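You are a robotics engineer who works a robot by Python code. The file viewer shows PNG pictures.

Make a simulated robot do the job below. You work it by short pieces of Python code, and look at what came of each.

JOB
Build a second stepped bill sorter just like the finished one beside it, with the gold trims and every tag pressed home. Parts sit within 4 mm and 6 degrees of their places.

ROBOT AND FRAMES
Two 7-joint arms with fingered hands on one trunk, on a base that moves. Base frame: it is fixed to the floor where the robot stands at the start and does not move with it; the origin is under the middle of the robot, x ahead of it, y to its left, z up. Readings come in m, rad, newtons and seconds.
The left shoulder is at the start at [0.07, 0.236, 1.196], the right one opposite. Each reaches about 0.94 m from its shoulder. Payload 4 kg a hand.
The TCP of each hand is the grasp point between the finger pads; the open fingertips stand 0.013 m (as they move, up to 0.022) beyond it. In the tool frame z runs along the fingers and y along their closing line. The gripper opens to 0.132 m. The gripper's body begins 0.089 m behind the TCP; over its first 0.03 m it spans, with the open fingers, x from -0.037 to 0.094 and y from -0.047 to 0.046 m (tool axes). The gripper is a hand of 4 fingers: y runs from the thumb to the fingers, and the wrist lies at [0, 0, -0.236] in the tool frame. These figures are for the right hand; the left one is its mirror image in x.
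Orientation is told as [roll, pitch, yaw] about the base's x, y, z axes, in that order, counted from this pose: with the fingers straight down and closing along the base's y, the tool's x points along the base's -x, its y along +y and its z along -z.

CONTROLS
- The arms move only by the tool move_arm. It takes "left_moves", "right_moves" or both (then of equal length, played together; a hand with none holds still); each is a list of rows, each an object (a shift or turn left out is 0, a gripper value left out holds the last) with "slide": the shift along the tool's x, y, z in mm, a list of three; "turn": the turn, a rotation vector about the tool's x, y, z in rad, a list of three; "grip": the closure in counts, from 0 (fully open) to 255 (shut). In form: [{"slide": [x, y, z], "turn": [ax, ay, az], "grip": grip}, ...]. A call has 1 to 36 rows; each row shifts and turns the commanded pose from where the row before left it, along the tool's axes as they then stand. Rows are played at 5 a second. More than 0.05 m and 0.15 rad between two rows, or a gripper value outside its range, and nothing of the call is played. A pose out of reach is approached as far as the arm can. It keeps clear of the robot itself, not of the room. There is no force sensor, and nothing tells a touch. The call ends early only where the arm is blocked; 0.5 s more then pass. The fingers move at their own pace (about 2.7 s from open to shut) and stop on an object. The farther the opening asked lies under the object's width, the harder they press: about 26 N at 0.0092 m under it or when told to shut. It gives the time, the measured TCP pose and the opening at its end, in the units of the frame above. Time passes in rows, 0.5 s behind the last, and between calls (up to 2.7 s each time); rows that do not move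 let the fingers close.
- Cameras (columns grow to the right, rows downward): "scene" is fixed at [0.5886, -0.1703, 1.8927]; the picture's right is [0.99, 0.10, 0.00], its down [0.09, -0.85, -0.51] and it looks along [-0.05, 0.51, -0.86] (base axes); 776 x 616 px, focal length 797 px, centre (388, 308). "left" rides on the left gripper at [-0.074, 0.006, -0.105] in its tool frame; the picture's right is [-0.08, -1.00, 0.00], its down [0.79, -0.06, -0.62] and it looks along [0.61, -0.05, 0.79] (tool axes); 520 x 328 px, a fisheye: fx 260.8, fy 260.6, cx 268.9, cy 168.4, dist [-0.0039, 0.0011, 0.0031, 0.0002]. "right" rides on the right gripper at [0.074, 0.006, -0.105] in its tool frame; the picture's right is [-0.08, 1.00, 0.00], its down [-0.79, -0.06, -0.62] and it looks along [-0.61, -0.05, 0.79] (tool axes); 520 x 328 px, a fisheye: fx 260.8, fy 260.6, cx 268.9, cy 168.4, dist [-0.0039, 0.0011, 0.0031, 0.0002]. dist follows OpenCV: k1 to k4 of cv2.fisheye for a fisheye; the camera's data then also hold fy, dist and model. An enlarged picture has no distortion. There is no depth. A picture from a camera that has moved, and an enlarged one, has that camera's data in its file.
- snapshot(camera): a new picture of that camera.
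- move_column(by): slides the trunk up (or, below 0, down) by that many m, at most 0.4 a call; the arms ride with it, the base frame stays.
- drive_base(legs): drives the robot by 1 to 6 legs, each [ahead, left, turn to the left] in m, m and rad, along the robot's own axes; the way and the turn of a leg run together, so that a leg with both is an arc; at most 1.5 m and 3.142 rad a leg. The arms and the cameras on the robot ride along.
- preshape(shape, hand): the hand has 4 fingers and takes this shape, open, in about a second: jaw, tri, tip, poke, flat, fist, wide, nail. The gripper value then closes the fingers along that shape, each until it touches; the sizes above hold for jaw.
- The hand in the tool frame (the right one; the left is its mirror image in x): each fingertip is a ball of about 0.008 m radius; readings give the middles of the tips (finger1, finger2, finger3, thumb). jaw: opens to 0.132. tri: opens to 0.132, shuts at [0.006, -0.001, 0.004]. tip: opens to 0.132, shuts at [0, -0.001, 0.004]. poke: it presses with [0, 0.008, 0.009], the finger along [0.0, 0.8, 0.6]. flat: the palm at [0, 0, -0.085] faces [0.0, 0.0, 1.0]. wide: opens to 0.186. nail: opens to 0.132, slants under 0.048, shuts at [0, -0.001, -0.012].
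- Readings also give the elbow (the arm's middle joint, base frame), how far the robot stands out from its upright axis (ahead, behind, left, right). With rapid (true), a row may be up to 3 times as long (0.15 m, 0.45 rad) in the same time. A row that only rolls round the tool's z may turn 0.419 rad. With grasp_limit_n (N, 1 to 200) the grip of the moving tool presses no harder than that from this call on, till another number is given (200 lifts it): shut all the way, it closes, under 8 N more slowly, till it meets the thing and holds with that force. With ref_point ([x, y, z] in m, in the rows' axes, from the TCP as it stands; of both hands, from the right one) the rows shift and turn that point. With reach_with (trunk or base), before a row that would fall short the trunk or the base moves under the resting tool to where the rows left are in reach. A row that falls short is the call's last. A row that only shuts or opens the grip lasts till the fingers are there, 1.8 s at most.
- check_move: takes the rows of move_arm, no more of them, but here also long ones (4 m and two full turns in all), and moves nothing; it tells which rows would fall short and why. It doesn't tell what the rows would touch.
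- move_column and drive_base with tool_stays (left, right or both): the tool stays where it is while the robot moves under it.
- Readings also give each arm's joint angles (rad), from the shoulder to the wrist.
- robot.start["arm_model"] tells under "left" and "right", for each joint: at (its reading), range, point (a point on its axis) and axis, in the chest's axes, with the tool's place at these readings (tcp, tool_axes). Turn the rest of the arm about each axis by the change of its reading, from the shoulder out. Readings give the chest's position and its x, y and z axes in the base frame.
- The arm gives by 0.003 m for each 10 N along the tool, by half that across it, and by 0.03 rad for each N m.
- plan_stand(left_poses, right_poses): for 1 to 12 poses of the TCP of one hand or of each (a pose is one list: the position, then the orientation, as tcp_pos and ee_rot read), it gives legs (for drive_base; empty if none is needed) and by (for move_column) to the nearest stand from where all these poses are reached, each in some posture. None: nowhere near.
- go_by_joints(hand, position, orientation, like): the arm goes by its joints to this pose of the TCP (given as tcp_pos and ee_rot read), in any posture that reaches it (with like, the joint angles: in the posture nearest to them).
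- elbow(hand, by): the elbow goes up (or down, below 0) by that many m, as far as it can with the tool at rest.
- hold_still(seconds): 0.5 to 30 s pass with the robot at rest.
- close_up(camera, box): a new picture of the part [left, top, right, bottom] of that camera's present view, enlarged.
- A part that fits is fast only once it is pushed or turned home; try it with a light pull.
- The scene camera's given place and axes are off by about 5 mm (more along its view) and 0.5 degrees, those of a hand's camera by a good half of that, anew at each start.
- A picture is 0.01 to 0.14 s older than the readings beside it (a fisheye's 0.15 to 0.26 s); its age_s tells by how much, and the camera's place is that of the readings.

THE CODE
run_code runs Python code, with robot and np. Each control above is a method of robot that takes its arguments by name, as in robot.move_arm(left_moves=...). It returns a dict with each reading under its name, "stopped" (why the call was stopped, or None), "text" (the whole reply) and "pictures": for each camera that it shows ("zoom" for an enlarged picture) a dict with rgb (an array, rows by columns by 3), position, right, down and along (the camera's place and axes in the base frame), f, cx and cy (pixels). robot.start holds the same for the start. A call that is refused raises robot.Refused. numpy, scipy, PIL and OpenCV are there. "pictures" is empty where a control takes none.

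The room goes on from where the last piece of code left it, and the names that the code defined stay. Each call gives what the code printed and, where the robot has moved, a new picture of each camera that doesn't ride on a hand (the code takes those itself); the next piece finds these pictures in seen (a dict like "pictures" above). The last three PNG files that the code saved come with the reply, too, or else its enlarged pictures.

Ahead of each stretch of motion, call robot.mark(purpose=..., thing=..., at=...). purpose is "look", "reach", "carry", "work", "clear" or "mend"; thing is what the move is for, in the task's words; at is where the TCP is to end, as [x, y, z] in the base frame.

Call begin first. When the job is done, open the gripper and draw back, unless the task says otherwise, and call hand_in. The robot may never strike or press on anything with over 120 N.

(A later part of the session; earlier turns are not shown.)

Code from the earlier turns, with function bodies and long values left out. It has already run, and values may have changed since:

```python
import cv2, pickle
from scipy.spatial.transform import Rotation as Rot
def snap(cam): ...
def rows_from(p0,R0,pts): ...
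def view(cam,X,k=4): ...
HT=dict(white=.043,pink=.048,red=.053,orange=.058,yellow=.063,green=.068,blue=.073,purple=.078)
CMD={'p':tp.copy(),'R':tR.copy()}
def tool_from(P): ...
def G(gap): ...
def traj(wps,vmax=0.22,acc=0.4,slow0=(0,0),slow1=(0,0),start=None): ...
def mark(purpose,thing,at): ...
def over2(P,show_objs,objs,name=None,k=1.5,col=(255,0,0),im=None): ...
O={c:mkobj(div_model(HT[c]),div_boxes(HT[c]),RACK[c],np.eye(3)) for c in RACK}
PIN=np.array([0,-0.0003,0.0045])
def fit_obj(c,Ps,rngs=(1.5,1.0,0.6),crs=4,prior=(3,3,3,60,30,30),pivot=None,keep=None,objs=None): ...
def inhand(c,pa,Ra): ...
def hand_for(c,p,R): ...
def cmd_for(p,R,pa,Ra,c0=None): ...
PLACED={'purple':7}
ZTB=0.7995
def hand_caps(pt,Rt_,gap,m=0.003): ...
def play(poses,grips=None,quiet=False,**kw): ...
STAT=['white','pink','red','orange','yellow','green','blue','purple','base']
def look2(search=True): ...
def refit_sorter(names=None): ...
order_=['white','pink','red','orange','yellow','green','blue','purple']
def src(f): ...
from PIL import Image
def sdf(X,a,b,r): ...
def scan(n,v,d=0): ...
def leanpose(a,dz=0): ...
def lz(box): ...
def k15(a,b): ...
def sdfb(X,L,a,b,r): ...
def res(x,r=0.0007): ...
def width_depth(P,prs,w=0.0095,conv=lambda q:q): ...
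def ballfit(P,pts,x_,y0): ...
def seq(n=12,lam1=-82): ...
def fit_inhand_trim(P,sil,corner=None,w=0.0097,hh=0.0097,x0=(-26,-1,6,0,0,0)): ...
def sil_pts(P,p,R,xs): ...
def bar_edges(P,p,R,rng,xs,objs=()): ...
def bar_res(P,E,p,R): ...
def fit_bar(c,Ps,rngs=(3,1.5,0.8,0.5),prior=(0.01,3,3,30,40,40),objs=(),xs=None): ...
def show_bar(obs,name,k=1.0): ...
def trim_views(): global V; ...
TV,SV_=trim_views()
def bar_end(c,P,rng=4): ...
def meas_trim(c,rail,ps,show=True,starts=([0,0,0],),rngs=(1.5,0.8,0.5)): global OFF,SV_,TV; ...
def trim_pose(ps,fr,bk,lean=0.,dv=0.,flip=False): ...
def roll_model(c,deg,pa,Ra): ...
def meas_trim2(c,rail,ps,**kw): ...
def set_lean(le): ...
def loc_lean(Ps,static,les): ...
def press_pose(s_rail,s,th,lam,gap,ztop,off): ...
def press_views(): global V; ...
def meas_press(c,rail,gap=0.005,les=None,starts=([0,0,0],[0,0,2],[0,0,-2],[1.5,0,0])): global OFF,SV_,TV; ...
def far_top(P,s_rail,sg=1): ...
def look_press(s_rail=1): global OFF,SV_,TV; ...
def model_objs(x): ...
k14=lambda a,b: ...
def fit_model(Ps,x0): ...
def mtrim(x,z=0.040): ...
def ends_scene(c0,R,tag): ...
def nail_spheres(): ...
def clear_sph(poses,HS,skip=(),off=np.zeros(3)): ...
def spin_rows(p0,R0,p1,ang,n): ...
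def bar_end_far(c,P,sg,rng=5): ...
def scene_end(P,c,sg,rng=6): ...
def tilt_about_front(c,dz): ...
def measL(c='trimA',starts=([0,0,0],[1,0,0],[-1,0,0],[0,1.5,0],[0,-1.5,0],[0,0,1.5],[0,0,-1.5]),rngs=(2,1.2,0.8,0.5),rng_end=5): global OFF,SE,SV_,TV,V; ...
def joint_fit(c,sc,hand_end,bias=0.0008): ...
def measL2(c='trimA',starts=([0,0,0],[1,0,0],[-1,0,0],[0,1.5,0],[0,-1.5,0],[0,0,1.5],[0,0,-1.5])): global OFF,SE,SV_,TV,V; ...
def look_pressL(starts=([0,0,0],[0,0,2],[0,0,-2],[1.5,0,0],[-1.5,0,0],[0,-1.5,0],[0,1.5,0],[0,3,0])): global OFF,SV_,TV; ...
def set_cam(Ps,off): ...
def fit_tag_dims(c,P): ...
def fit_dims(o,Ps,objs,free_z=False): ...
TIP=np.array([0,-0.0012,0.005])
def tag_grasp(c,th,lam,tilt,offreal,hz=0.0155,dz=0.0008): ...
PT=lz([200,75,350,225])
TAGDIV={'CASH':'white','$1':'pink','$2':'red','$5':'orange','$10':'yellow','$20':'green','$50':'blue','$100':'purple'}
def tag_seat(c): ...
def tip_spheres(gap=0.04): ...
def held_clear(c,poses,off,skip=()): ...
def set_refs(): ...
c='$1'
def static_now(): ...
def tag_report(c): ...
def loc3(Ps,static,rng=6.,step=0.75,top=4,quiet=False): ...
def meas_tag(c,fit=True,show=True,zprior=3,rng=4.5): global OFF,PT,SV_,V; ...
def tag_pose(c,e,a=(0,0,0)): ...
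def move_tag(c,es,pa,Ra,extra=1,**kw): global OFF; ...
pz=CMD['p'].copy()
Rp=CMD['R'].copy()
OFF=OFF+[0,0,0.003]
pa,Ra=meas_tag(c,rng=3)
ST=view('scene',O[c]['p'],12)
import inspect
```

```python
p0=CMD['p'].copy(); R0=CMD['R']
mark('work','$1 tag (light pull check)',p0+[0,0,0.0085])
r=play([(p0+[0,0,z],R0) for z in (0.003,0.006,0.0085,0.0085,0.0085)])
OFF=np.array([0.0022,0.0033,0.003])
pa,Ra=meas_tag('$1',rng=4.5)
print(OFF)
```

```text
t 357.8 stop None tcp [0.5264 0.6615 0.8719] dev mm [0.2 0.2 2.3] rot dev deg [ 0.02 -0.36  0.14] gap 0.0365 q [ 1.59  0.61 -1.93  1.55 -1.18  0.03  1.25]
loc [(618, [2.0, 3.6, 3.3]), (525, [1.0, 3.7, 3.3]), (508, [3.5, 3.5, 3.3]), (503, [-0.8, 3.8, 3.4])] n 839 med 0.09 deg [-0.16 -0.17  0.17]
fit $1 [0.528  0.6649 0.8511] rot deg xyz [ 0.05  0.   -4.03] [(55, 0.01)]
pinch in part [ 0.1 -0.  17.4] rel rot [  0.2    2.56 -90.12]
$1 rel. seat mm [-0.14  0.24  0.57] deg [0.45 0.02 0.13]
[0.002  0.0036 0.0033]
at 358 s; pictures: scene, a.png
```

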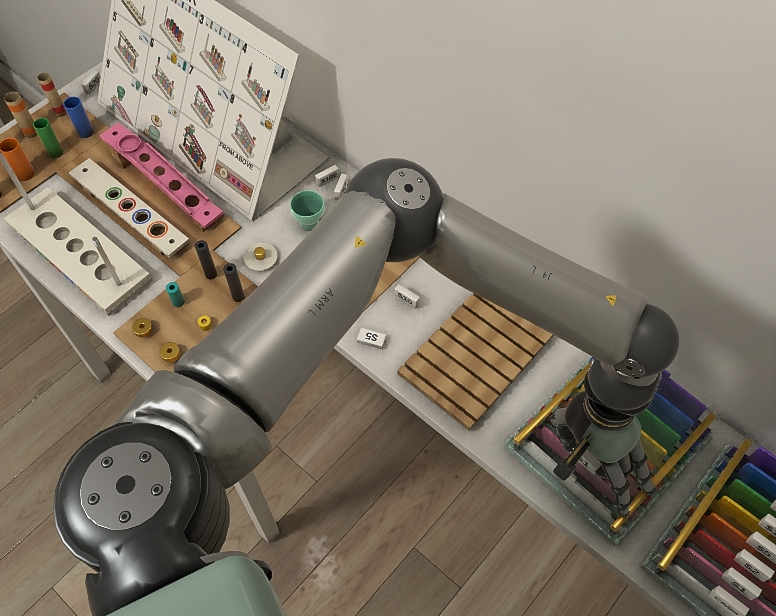

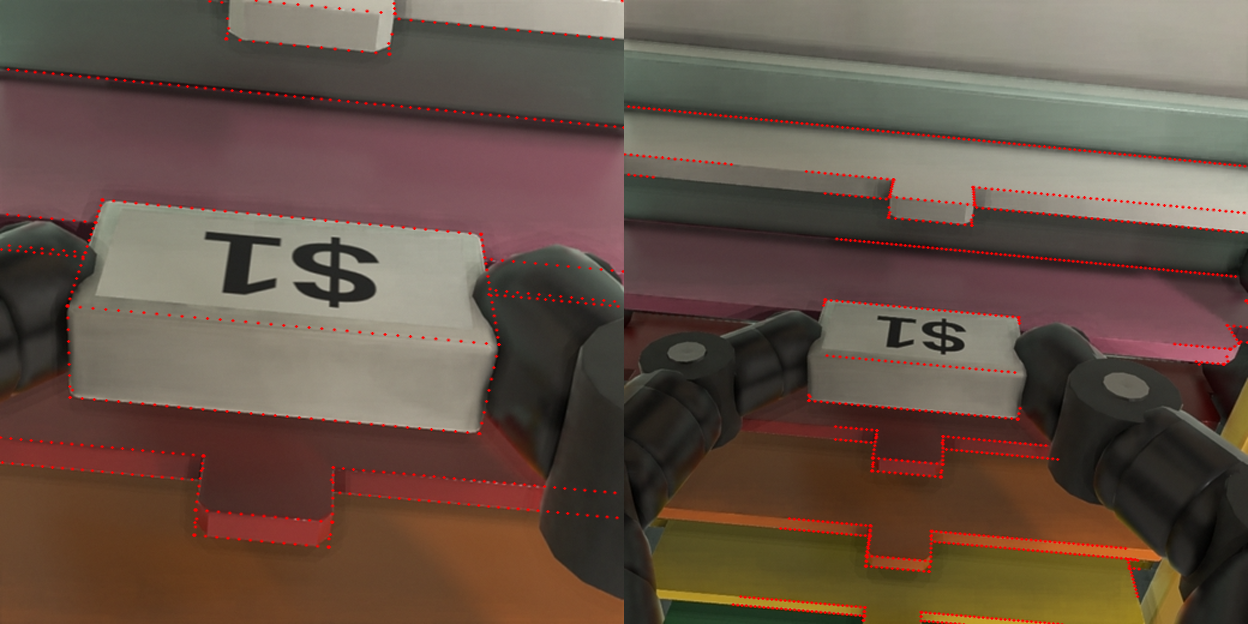

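```python
import copy
pk=(O['pink']['p'].copy(),O['pink']['R'].copy())
for P in SV_+[PT]: P['caps']=hand_caps(*tool_from(P),0.04,0.002)
fit_obj('pink',SV_+[PT],rngs=(0.9,0.5),crs=0,prior=(0.3,0.2,3,3,3,3),pivot=(0,0,0.005),keep=lambda X:X[:,2]>0.02)
print((O['pink']['p']-pk[0])*1e3); tag_report('$1')
O['pink']['p'],O['pink']['R']=pk
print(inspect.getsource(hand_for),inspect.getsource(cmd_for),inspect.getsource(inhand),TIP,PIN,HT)
```

```text
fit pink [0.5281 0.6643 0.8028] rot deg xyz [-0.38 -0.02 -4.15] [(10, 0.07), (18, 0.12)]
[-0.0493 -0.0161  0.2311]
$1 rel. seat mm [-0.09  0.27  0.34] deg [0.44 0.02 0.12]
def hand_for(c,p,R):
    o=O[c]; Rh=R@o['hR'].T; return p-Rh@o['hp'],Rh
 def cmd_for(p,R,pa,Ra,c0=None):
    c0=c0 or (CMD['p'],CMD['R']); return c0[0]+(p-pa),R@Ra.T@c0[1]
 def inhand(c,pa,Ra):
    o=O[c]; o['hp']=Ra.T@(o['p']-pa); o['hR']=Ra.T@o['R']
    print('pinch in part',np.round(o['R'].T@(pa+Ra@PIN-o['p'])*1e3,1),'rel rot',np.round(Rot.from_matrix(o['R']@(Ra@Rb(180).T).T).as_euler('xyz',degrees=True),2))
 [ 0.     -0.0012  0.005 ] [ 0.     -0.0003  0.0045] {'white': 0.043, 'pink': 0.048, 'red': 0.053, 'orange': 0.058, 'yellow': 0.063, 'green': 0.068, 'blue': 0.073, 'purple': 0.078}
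at 358 s; pictures: none, as the robot has not moved
```

```python
O['$1']['p'],Rs_=tag_seat('$1'); O['$1']['R']=Rs_
OFF=np.array([0.0022,0.0032,0.0043])
c='$10'
p0=CMD['p'].copy(); R0=CMD['R']
pg,Rg=tag_grasp(c,274.5,-3.5,0,(0.0023,0.0007))
ph=pg+[0,0,0.027]
pre=[(p0+[0,0,-0.001],R0)]*3
poses,fr=traj([(p0+[0,0,0.06],R0,0.04),(np.array([ph[0]+0.04,ph[1],0.925]),Rg,0.06),(ph,Rg)],vmax=0.24,slow0=(0.015,0.08),slow1=(0.02,0.08),start=pre[-1])
print(len(poses),pg,ph)
print(clear_sph(pre+poses,tip_spheres(0.056),off=OFF))
print(clear_sph([(ph,Rg),(pg,Rg)],tip_spheres(0.056),off=np.array([0.0023,0.0007,0.0008])))
print(robot.check_move(left_moves=rows_from(CMD['p'],CMD['R'],[(p,R,None) for p,R in pre+poses]))['text'][:600])
```

```text
14 [0.1564 0.7235 0.8193] [0.1564 0.7235 0.8463]
{'pink': 8.9, '$1': 6.0}
{'bars': 3.2, 'holder': 2.4, '$10': 5.3, 'shelf': 3.2}
every row is in reach
left fingertips at the last pose, as now bent (base frame): [[0.603, 0.438, 0.849], [0.57, 0.484, 0.844], [0.632, 0.474, 0.85], [0.525, 0.511, 0.842]]
at 358 s; pictures: scene
```

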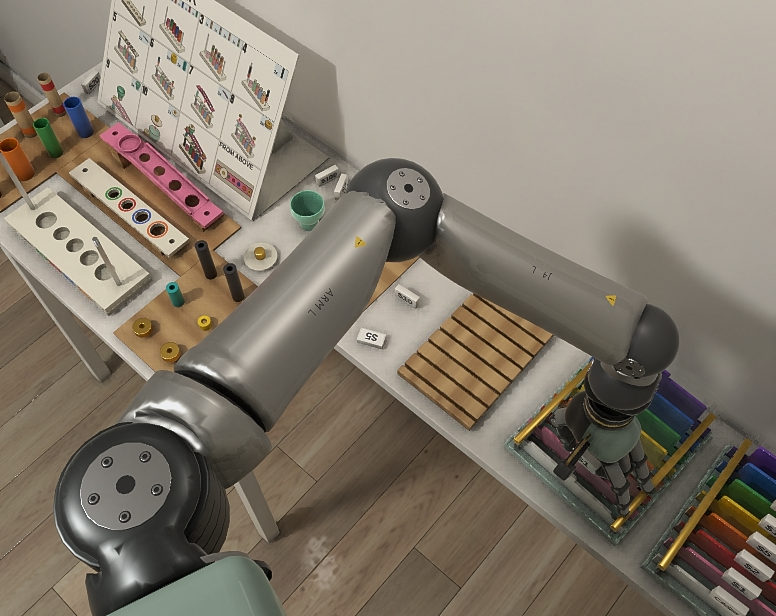

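```python
mark('clear','$1 tag',p0+[0,0,0.05])
g=G(0.056)
k=5
r=play(pre+poses[:k],[g]*(3+k),quiet=True) if False else None
mark('reach','$10 tag',pg)
r=play(pre+poses+[poses[-1]]*2,[g]*(3+len(poses)+2))
V=snap('left'); PT=lz([200,90,350,240]); 
Image.fromarray(np.hstack([cv2.resize(V['rgb'],None,fx=1.3,fy=1.3)[:420],over2(PT,[O[c]],O.values(),k=420/PT['rgb'].shape[0])[:420]])).save('a.png')
```

```text
t 361.7 stop None tcp [0.1574 0.7236 0.8459] dev mm [ 1.   0.1 -0.4] rot dev deg [-0.09 -0.29 -0.12] gap 0.056 q [ 1.62  1.21 -2.11  1.29 -1.07  0.2   0.57]
at 362 s; pictures: scene, a.png
```

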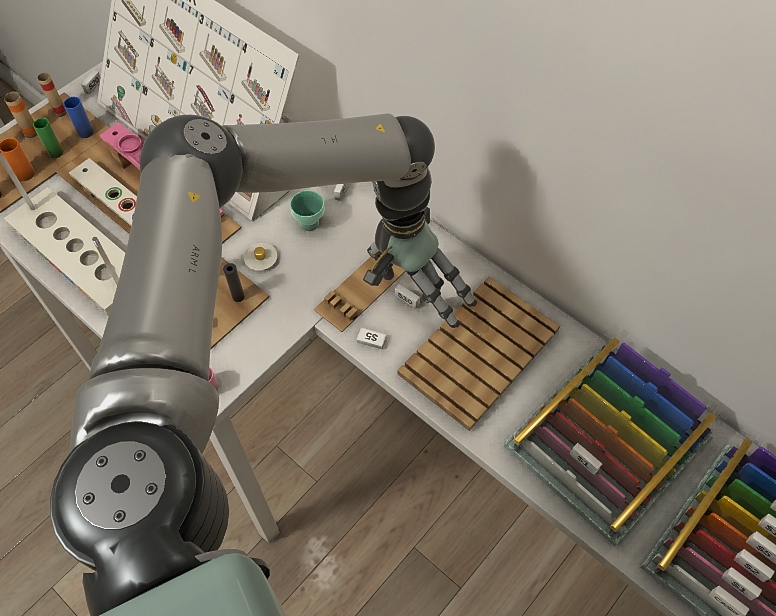

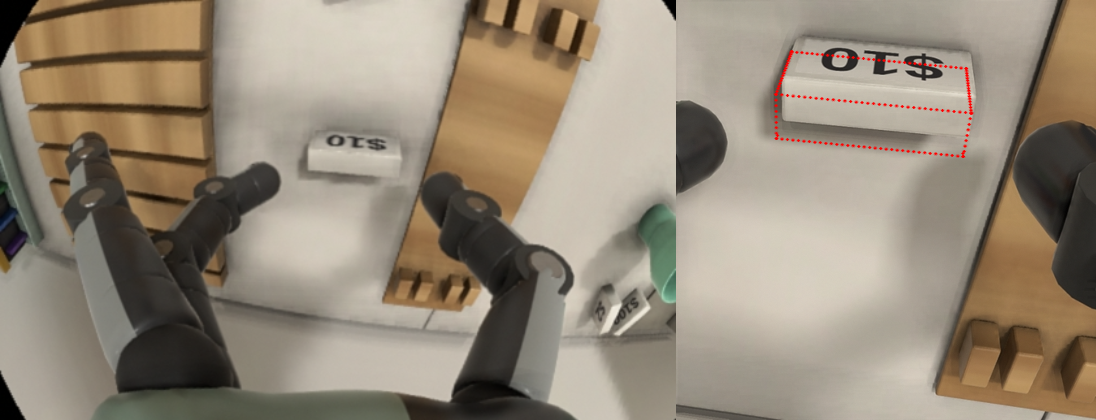

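```python
PT=lz([215,70,335,170])
off=np.array([0.0023,0.0021,0.0015]); pa,Ra=set_cam([PT],off); PT['caps']=[]
fit_obj(c,[PT],crs=5,rngs=(1.2,0.7,0.4),prior=(5,5,2,3,3,60),pivot=(0,0,0.015))
over2(PT,[O[c]],O.values(),'a.png',k=1.5);
```

```text
fit $10 [0.159  0.7252 0.7957] rot deg xyz [0.   0.   4.31] [(59, 0.04)]
at 362 s; pictures: a.png
```

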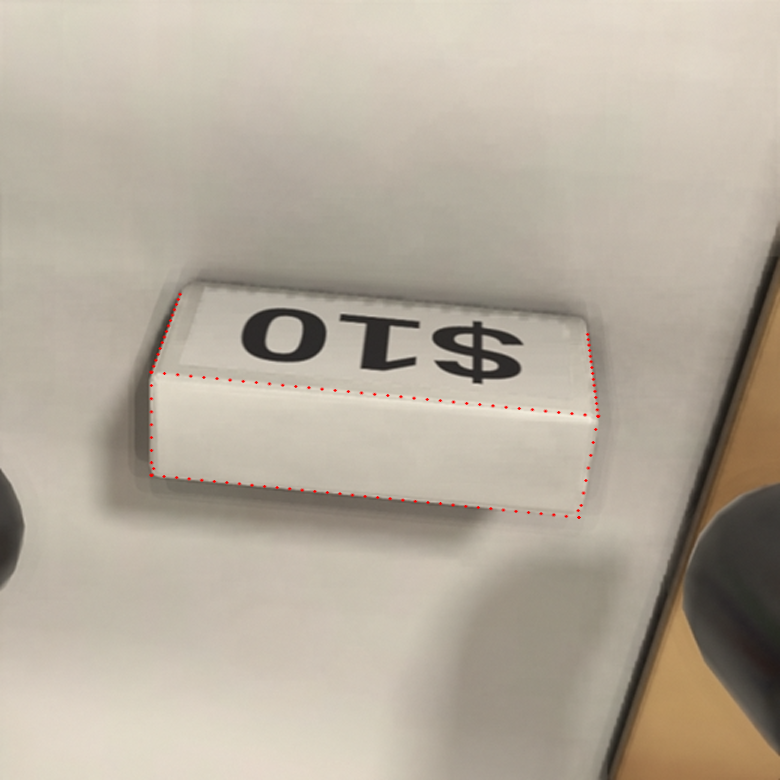

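```python
O[c]['p'][2]=ZTB
pg,Rg=tag_grasp(c,274.3,-3.5,0,(0.0023,0.0007),dz=0.003); print(pg)
mark('reach','$10 tag',pg)
poses,fr=traj([(pg,Rg)],vmax=0.08)
r=play(poses+[poses[-1]],[g]*(len(poses)+1))
V=snap('left'); PT=lz([215,85,335,205]); off=np.array([0.0023,0.0021,0.005]); pa,Ra=set_cam([PT],off); PT['caps']=[]
fit_obj(c,[PT],crs=3,rngs=(1.2,0.7,0.4),prior=(3,3,3,3,3,30),pivot=(0,0,0.015)); inhand(c,pa,Ra)
over2(PT,[O[c]],O.values(),'a.png',k=1.2); print(r['left_fingertips'])
```

```text
[0.1576 0.7245 0.8171]
t 362.6 stop None tcp [0.1589 0.7242 0.8199] dev mm [ 1.3 -0.3  2.8] rot dev deg [-0.06  0.    0.13] gap 0.0564 q [ 1.55  1.17 -2.11  1.24 -1.    0.21  0.58]
fit $10 [0.1579 0.7251 0.7967] rot deg xyz [0.01 0.   4.37] [(67, 0.07)]
pinch in part [ 2.1  1.4 20.8] rel rot [ -0.26   3.53 -90.02]
[[-0.0228, 0.103, -0.0118], [-0.0004, 0.0359, 0.0051], [0.0228, 0.102, -0.0116], [-0.0004, -0.0381, 0.0031]]
at 363 s; pictures: scene, a.png
```

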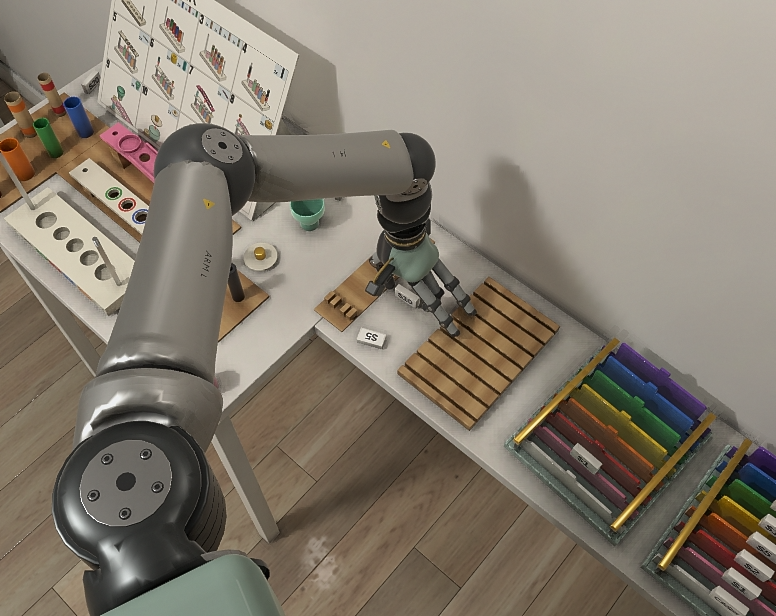

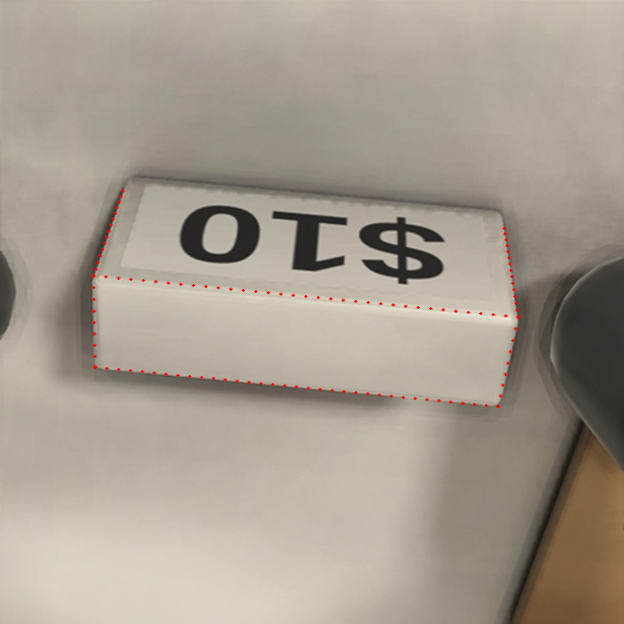

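```python
p1=CMD['p']+[-0.001,0,-0.003]
r=play([(p1,Rg)]*2+[(p1,Rg)]*2,[g,g,255,255],grasp_limit_n=24)
V=snap('left'); PT=lz([215,85,335,205]); pa,Ra=set_cam([PT],np.array([0.0023,0.0021,0.006])); PT['caps']=[]
KT=lambda X:(np.abs(X[:,0])<0.017)|(X[:,2]<0.005)|(X[:,2]>0.0215)
fit_obj(c,[PT],crs=3,rngs=(1.2,0.7,0.4),prior=(3,3,3,40,30,30),pivot=(0,0,0.015),keep=KT); inhand(c,pa,Ra)
over2(PT,[O[c]],O.values(),'a.png',k=1.2); print(r['left_fingertips'])
```

```text
t 365.1 stop None tcp [0.1559 0.7248 0.8191] dev mm [-0.7  0.2  5. ] rot dev deg [0.01 0.58 0.25] gap 0.0381 q [ 1.54  1.16 -2.11  1.23 -1.    0.21  0.58]
fit $10 [0.1581 0.7259 0.7967] rot deg xyz [ 0.65 -0.32  4.81] [(40, 0.09)]
pinch in part [-0.5  0.9 18.8] rel rot [  0.04   3.51 -89.67]
[[-0.0234, 0.0883, -0.001], [0.0, 0.0203, 0.0037], [0.0233, 0.0893, -0.0019], [0.0001, -0.033, 0.0023]]
at 365 s; pictures: scene, a.png
```

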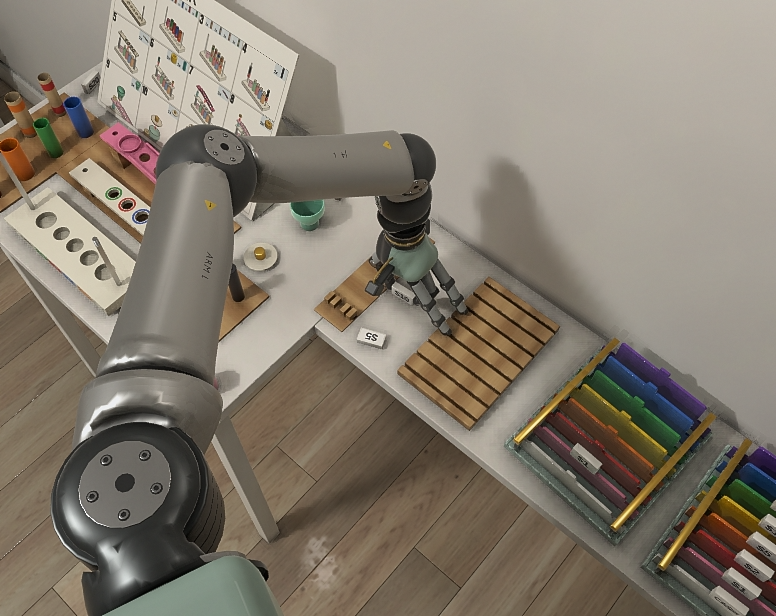

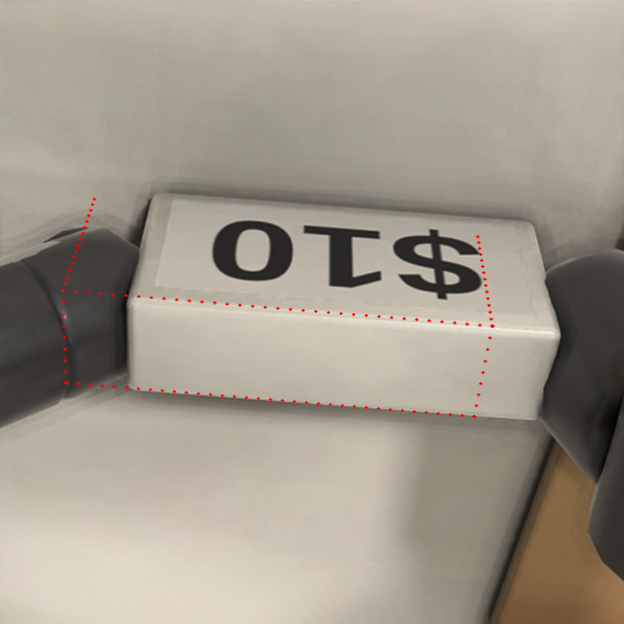

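```python
s=robot.snapshot(camera='left'); print({k:v for k,v in s.items() if k not in('pictures','text')})
V=s['pictures']['left']; PT=lz([215,85,335,205]); P2=lz([60,60,220,220]); P3=lz([290,90,410,210])
S1=view('scene',O[c]['p'],6)
Image.fromarray(np.hstack([cv2.resize(P['rgb'],(430,430)) for P in (P2,PT,P3)])).save('a.png'); Image.fromarray(S1['rgb']).save('b.png')
```

```text
{'stopped': None, 'taken': ''}
at 365 s; pictures: a.png, b.png
```

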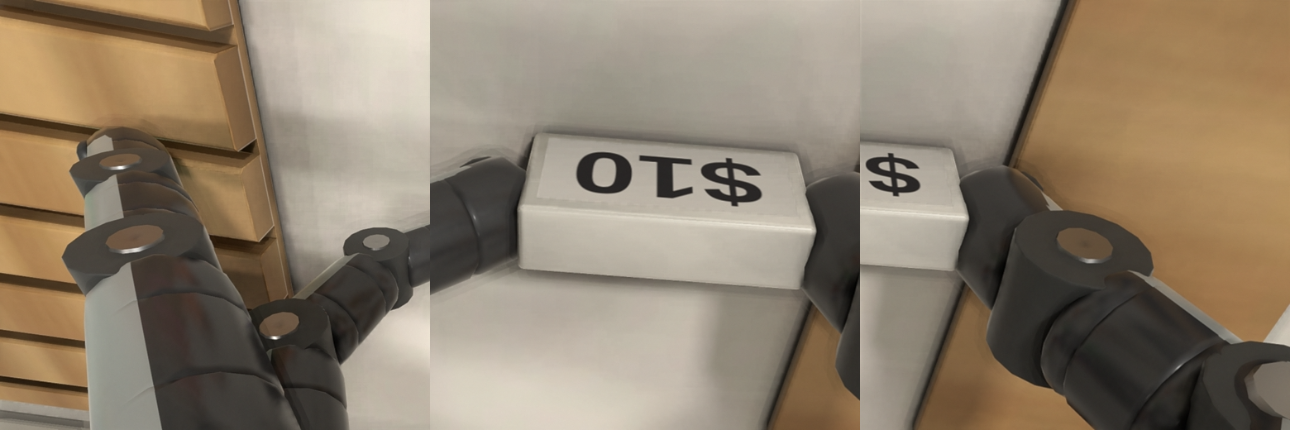

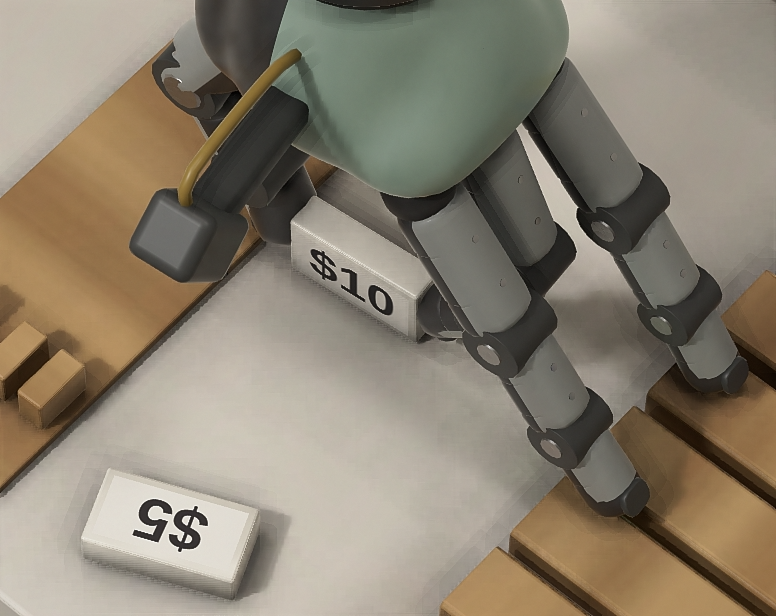

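```python
def carry_tag(c,hover=0.018,up=0.915,vmax=0.24,via=None,go=True,sl0=(0.012,0.07)):
    global OFF
    pt,R_=tag_pose(c,(0,0,hover*1e3)); ph,Rh=hand_for(c,pt,R_); ph=ph-OFFS
    p0,R0=CMD['p'],CMD['R']
    wps=[(np.array([p0[0],p0[1],max(up-0.01,p0[2]+0.02)]),R0,0.05)]+(via or [])+[(np.array([ph[0]-0.01,ph[1],max(up,ph[2]+0.03)]),Rh,0.035),(ph,Rh)]
    poses,fr=traj(wps,vmax=vmax,slow0=sl0,slow1=(0.015,0.06))
    print(len(poses),'hand',clear_sph(poses[2:],tip_spheres(0.04),skip=[c],off=OFFS),'held',held_clear(c,poses[2:],OFFS))
    print(robot.check_move(left_moves=rows_from(CMD['p'],CMD['R'],[(p,R,None) for p,R in poses]))['text'][:200].split('\n')[0])
    return poses
OFFS=np.array([0.0023,0.0033,0.0043])
O[c]['p']=pa+Ra@PIN-O[c]['R']@[0.0005,0.0009,0.0188]; inhand(c,pa,Ra)
poses=carry_tag(c,up=0.93)
```

```text
pinch in part [ 0.5  0.9 18.8] rel rot [  0.04   3.51 -89.67]
14 hand {} held {'yellow': 8.7}
every row is in reach
at 365 s; pictures: scene
```

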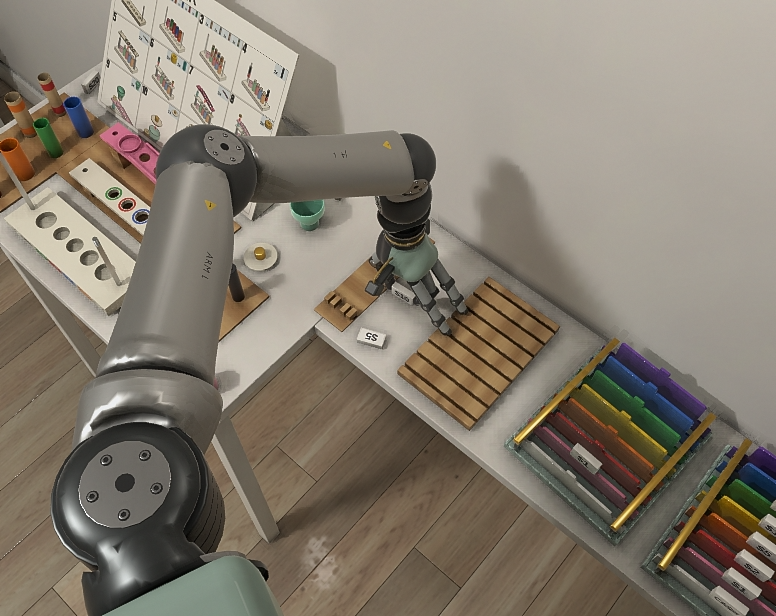

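```python
mark('carry','$10 tag',hand_for(c,*tag_pose(c,(0,0,0)))[0]-OFFS)
r=play(poses+[poses[-1]]*2); print(r['left_fingertips'])
OFF=OFFS.copy()
if '$1' not in STAT: STAT.append('$1')
V=snap('left'); PT=lz([215,85,335,205]); pa,Ra=set_cam([PT],OFF); O[c]['p']=pa+Ra@O[c]['hp']; O[c]['R']=Ra@O[c]['hR']
over2(PT,[O[c]],O.values(),'a.png',k=1.2);
```

```text
t 369.3 stop None tcp [0.5336 0.7461 0.9043] dev mm [ 1.  -0.3  1.7] rot dev deg [ 0.23 -0.26 -0.14] gap 0.038 q [ 1.64  0.46 -1.98  1.14 -1.22  0.24  1.  ]
[[-0.0225, 0.0855, 0.0003], [-0.0002, 0.0209, 0.0032], [0.0229, 0.0781, 0.0037], [0.0001, -0.0321, 0.0029]]
at 369 s; pictures: scene, a.png
```

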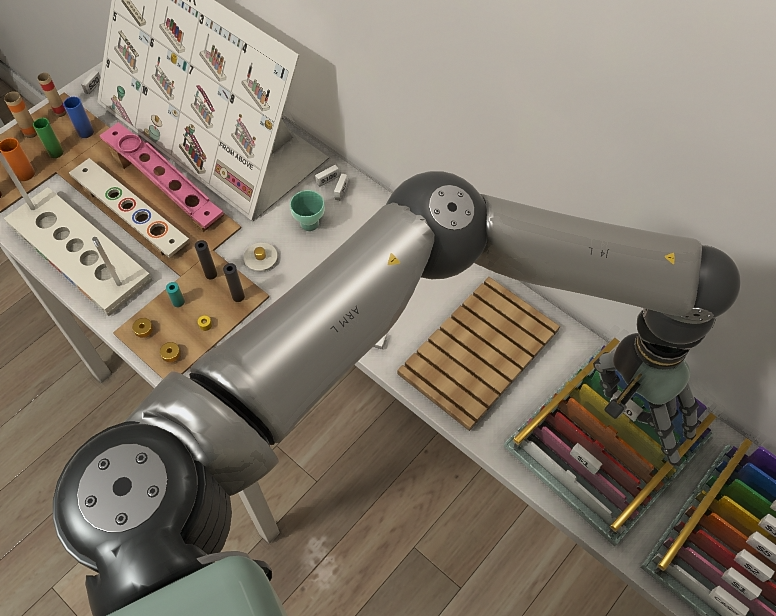

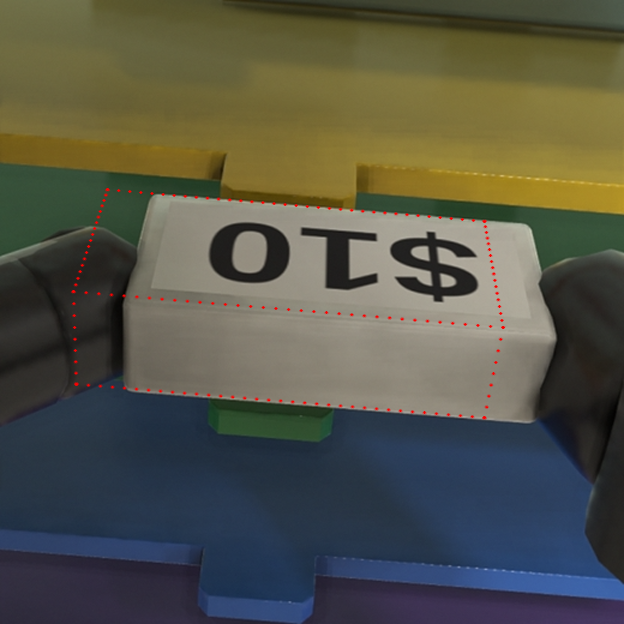

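```python
O[c]['hp']=O[c]['hp']+[0,-0.0052,0]
pa,Ra=meas_tag(c,rng=4.5); print(OFF)
```

```text
loc [(719, [1.2, 4.4, 3.6]), (598, [-0.2, 4.5, 3.6]), (585, [2.6, 4.3, 3.6]), (513, [5.1, 4.1, 3.6])] n 1071 med 0.09 deg [ 0.26 -0.18 -0.12]
fit $10 [0.5282 0.7497 0.8836] rot deg xyz [-0.86 -0.24 -4.17] [(56, 0.02)]
pinch in part [ 5.5  1.1 18.1] rel rot [  1.11   1.78 -89.56]
$10 rel. seat mm [-6.08  0.7  18.02] deg [-0.51 -0.21 -0.01]
[0.0012 0.0044 0.0036]
at 369 s; pictures: a.png
```

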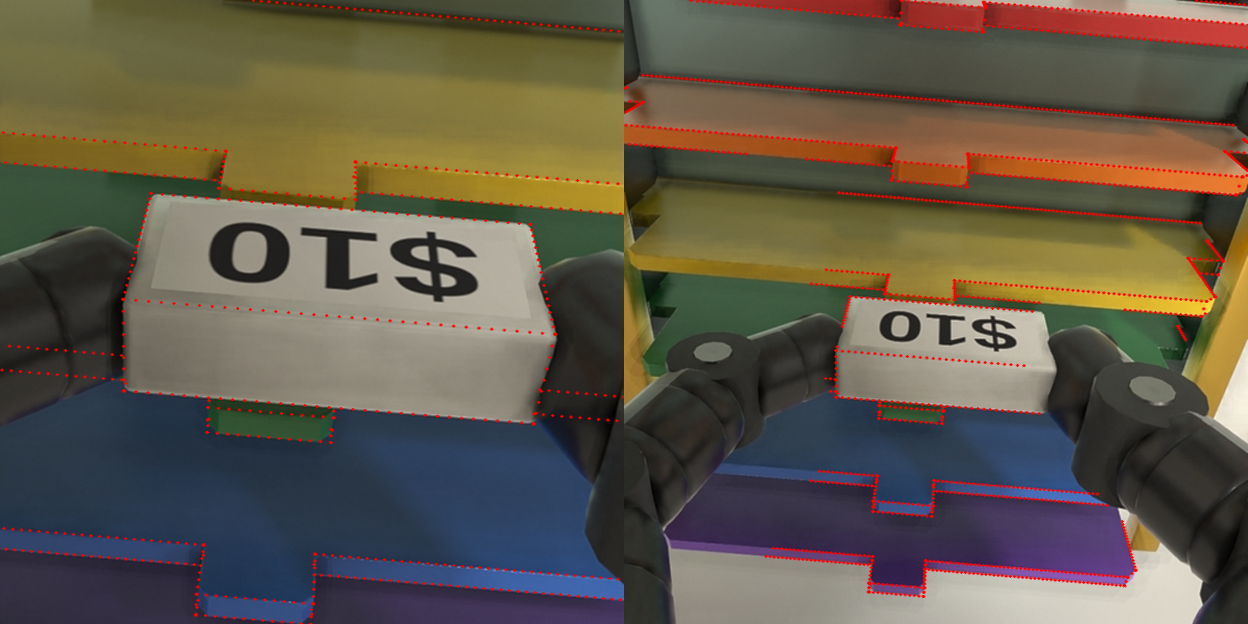

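```python
r=move_tag(c,[(-2.5,0.4,16),(0,0.2,13.5),(0,0.2,11.8)],pa,Ra,extra=2)
pa,Ra=meas_tag(c,rng=3); print(OFF)
```

```text
clear {}
t 370.4 stop None tcp [0.5389 0.7449 0.8963] dev mm [ 0.2 -0.2 -0. ] rot dev deg [ 0.08  0.   -0.15] gap 0.038 q [ 1.62  0.45 -1.98  1.13 -1.21  0.23  1.01]
loc [(742, [1.2, 3.4, 2.6]), (699, [1.2, 3.4, 2.8]), (633, [-0.1, 3.5, 2.6]), (633, [2.6, 3.3, 2.6])] n 1121 med 0.09 deg [ 0.07 -0.05 -0.14]
fit $10 [0.5343 0.7477 0.8763] rot deg xyz [-0.7   0.06 -4.15] [(56, 0.01)]
pinch in part [ 5.4  1.1 18.1] rel rot [  0.48   1.67 -89.55]
$10 rel. seat mm [ 0.07 -0.88 10.79] deg [-0.35  0.1   0.01]
[0.0012 0.0034 0.0026]
at 370 s; pictures: scene, a.png
```

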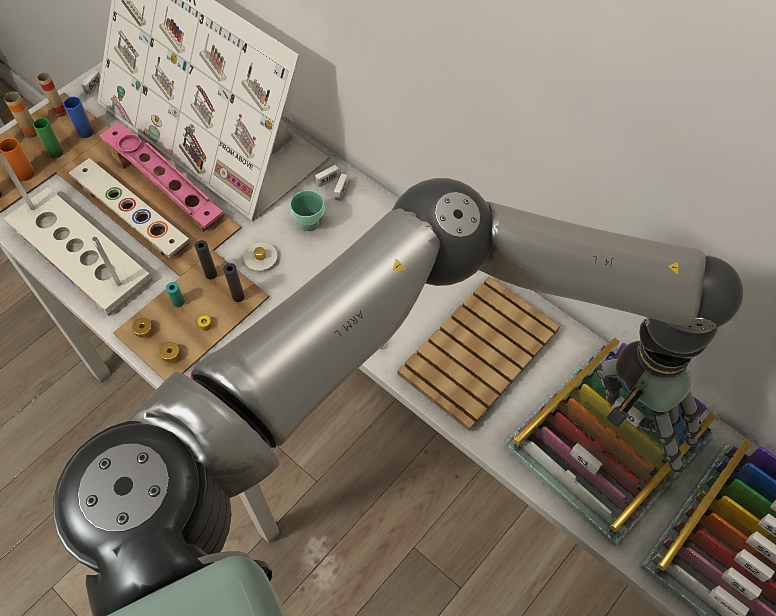

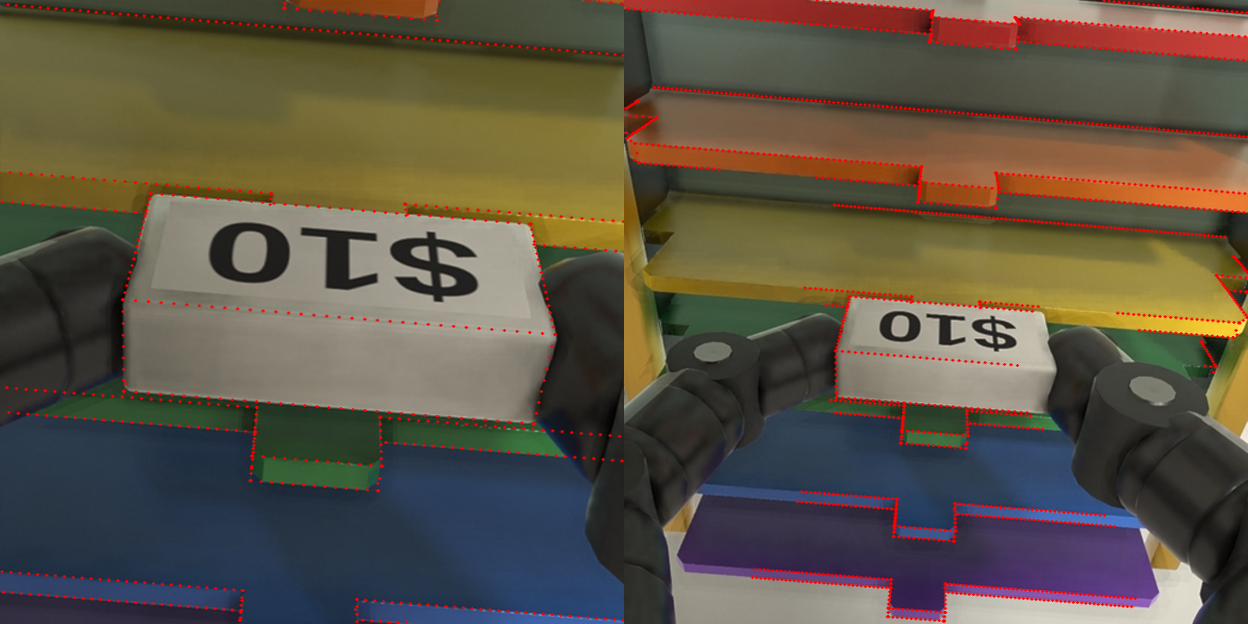

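```python
mark('work','$10 tag onto the yellow tab',hand_for(c,*tag_pose(c,(0,0,0)))[0]-OFF)
r=move_tag(c,[(0,0.4,10.9),(0,0.4,9.8),(0,0.3,8.4),(0,0.3,6.5)],pa,Ra,extra=2)
pa,Ra=meas_tag(c,rng=4.5); print(OFF)
```

```text
clear {}
t 371.7 stop None tcp [0.5391 0.7459 0.8938] dev mm [ 0.5 -0.2  1.7] rot dev deg [-0.26  0.13 -0.15] gap 0.038 q [ 1.62  0.44 -1.98  1.12 -1.2   0.23  1.01]
loc [(679, [1.0, 3.7, 2.7]), (595, [2.4, 3.6, 2.7]), (585, [-0.2, 3.8, 2.7]), (535, [4.1, 3.5, 2.8])] n 1063 med 0.10 deg [-0.26  0.06 -0.14]
fit $10 [0.534  0.749  0.8722] rot deg xyz [-0.69  0.08 -4.18] [(58, 0.01)]
pinch in part [ 5.5  1.1 18.1] rel rot [  0.45   1.69 -89.57]
$10 rel. seat mm [-0.27  0.44  6.65] deg [-0.34  0.12 -0.03]
[0.001  0.0037 0.0027]
at 372 s; pictures: scene, a.png
```

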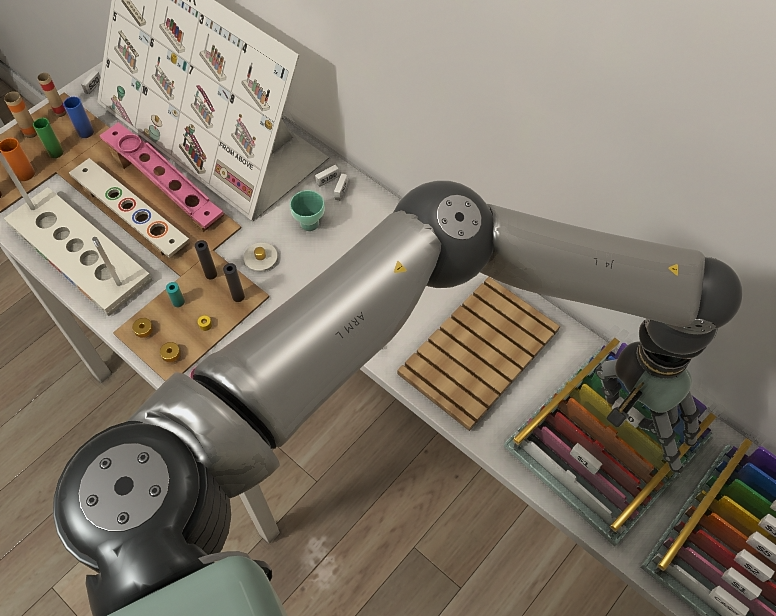

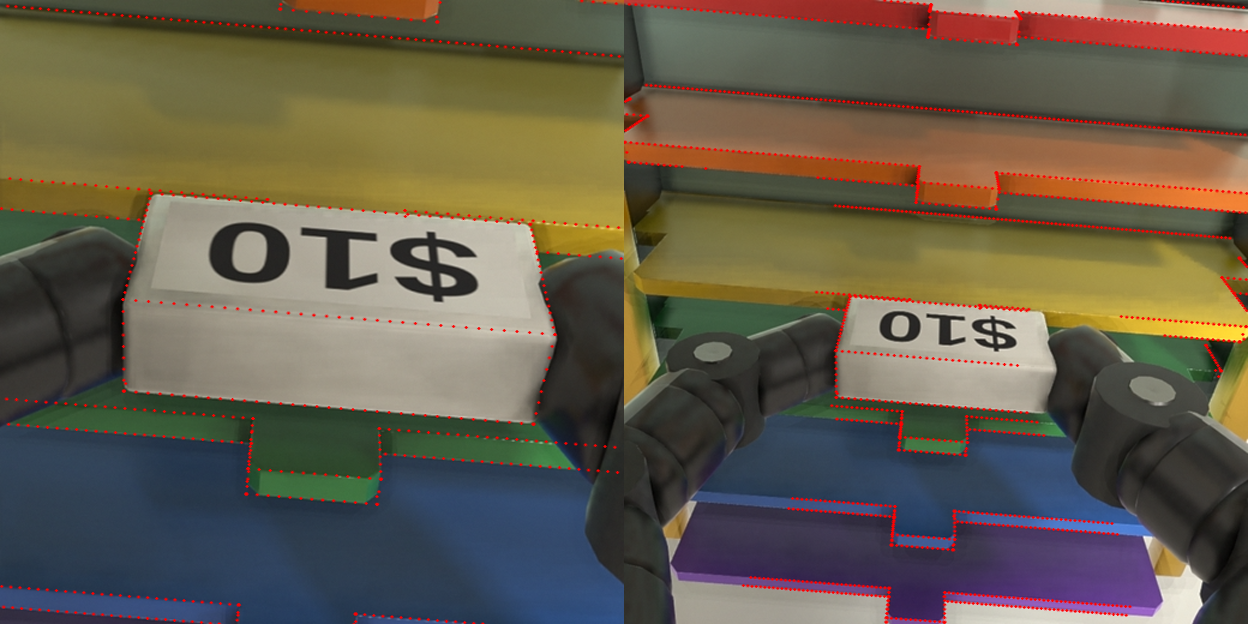

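```python
OFF0=OFF.copy()
r=move_tag(c,[(0,0.2,4),(0,0.2,1),(0,0.2,-2),(0,0.2,-5),(0,0.2,-7.5)],pa,Ra,extra=2)
OFF=OFF0+[0,0,0.006]
pa,Ra=meas_tag(c,rng=4.5); print(OFF)
```

```text
clear {'yellow': 1.9}
t 373.2 stop None tcp [0.539  0.7446 0.8852] dev mm [ 0.1 -1.1  7.3] rot dev deg [-0.09  0.12  0.06] gap 0.0381 q [ 1.6   0.44 -1.98  1.12 -1.18  0.21  1.01]
loc [(623, [1.0, 3.5, 8.8]), (542, [-0.3, 3.6, 8.8]), (534, [2.5, 3.4, 8.8]), (486, [3.7, 3.3, 8.7])] n 943 med 0.09 deg [-0.08  0.06 -0.05]
fit $10 [0.5342 0.7486 0.8651] rot deg xyz [ 0.15  0.1  -4.17] [(56, 0.01)]
pinch in part [ 5.6  1.1 17.1] rel rot [ -0.01   2.68 -89.67]
$10 rel. seat mm [-0.12  0.08 -0.48] deg [ 0.5   0.14 -0.01]
[0.001  0.0035 0.0088]
at 373 s; pictures: scene, a.png
```

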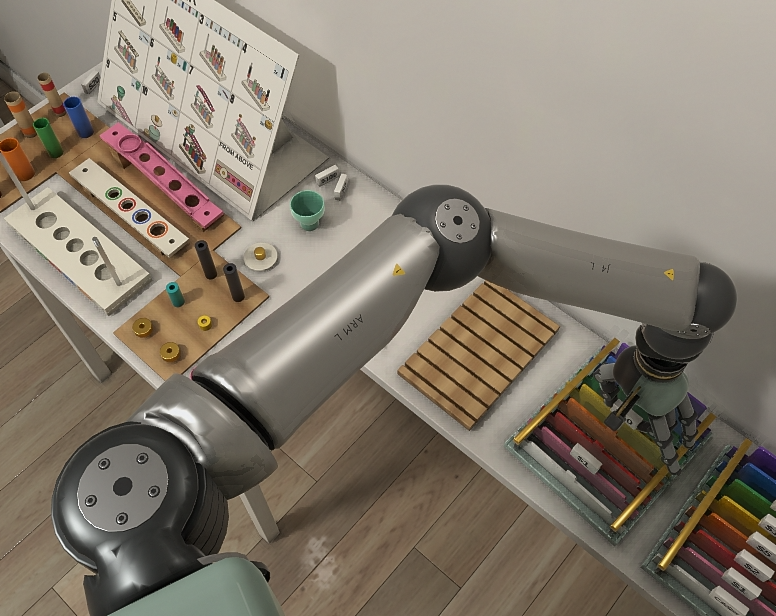

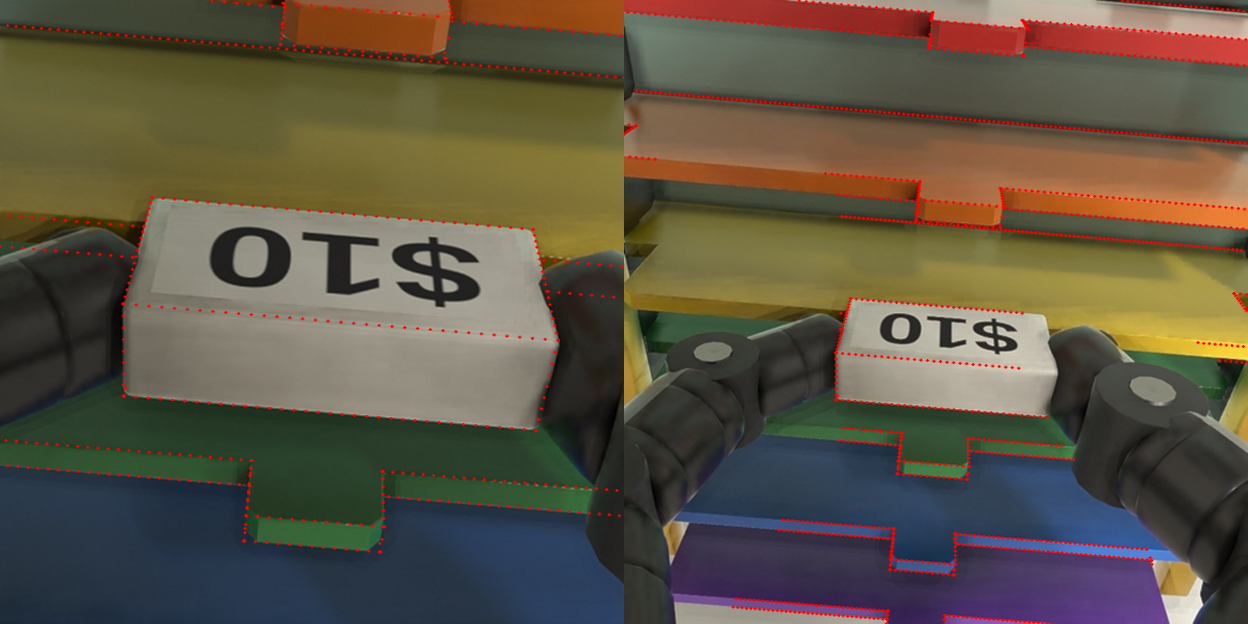

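```python
def pull_check(c,dz):
    global OFF
    p0=CMD['p'].copy(); R0=CMD['R']
    mark('work',c+' tag (light pull check)',p0+[0,0,dz])
    r=play([(p0+[0,0,z],R0) for z in (dz*0.4,dz*0.8,dz,dz,dz)])
    OFF=OFF0+[0,0,-0.001]
    pa,Ra=meas_tag(c,rng=4.5); print('OFF',OFF,'unloaded',OFF0)
    d=TAGDIV[c]; pk=(O[d]['p'].copy(),O[d]['R'].copy())
    for P in SV_+[PT]: P['caps']=hand_caps(*tool_from(P),0.04,0.002)
    try:
        fit_obj(d,SV_+[PT],rngs=(0.9,0.5),crs=0,prior=(0.3,0.2,3,3,3,3),pivot=(0,0,0.005),keep=lambda X:X[:,2]>0.02)
        print('divider moved',(O[d]['p']-pk[0])*1e3); tag_report(c)
    finally: O[d]['p'],O[d]['R']=pk
    return pa,Ra
pa,Ra=pull_check(c,0.0098)
```

```text
t 374.4 stop None tcp [0.5397 0.7441 0.8894] dev mm [ 0.8 -1.6  1.7] rot dev deg [-0.15  0.01 -0.  ] gap 0.0375 q [ 1.62  0.45 -2.    1.14 -1.17  0.23  1.03]
loc [(645, [1.2, 3.5, 2.3]), (549, [2.7, 3.4, 2.4]), (526, [-0.3, 3.6, 2.3]), (486, [-2.8, 3.8, 2.4])] n 992 med 0.10 deg [-0.22  0.04 -0.13]
fit $10 [0.5346 0.7484 0.8675] rot deg xyz [ 0.14  0.27 -4.29] [(55, 0.01)]
pinch in part [ 5.3  1.3 18. ] rel rot [ -0.04   2.7  -89.73]
$10 rel. seat mm [ 0.3  -0.09  2.  ] deg [ 0.49  0.3  -0.14]
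OFF [0.0012 0.0035 0.0023] unloaded [0.001  0.0037 0.0027]
fit yellow [0.5342 0.7481 0.804 ] rot deg xyz [-0.33 -0.04 -4.14] [(8, 0.11), (26, 0.1), (1, 0.22), (1, 0.23)]
divider moved [-0.1088 -0.0395  1.424 ]
$10 rel. seat mm [ 0.41 -0.01  0.57] deg [ 0.47  0.31 -0.16]
at 374 s; pictures: scene, a.png
```

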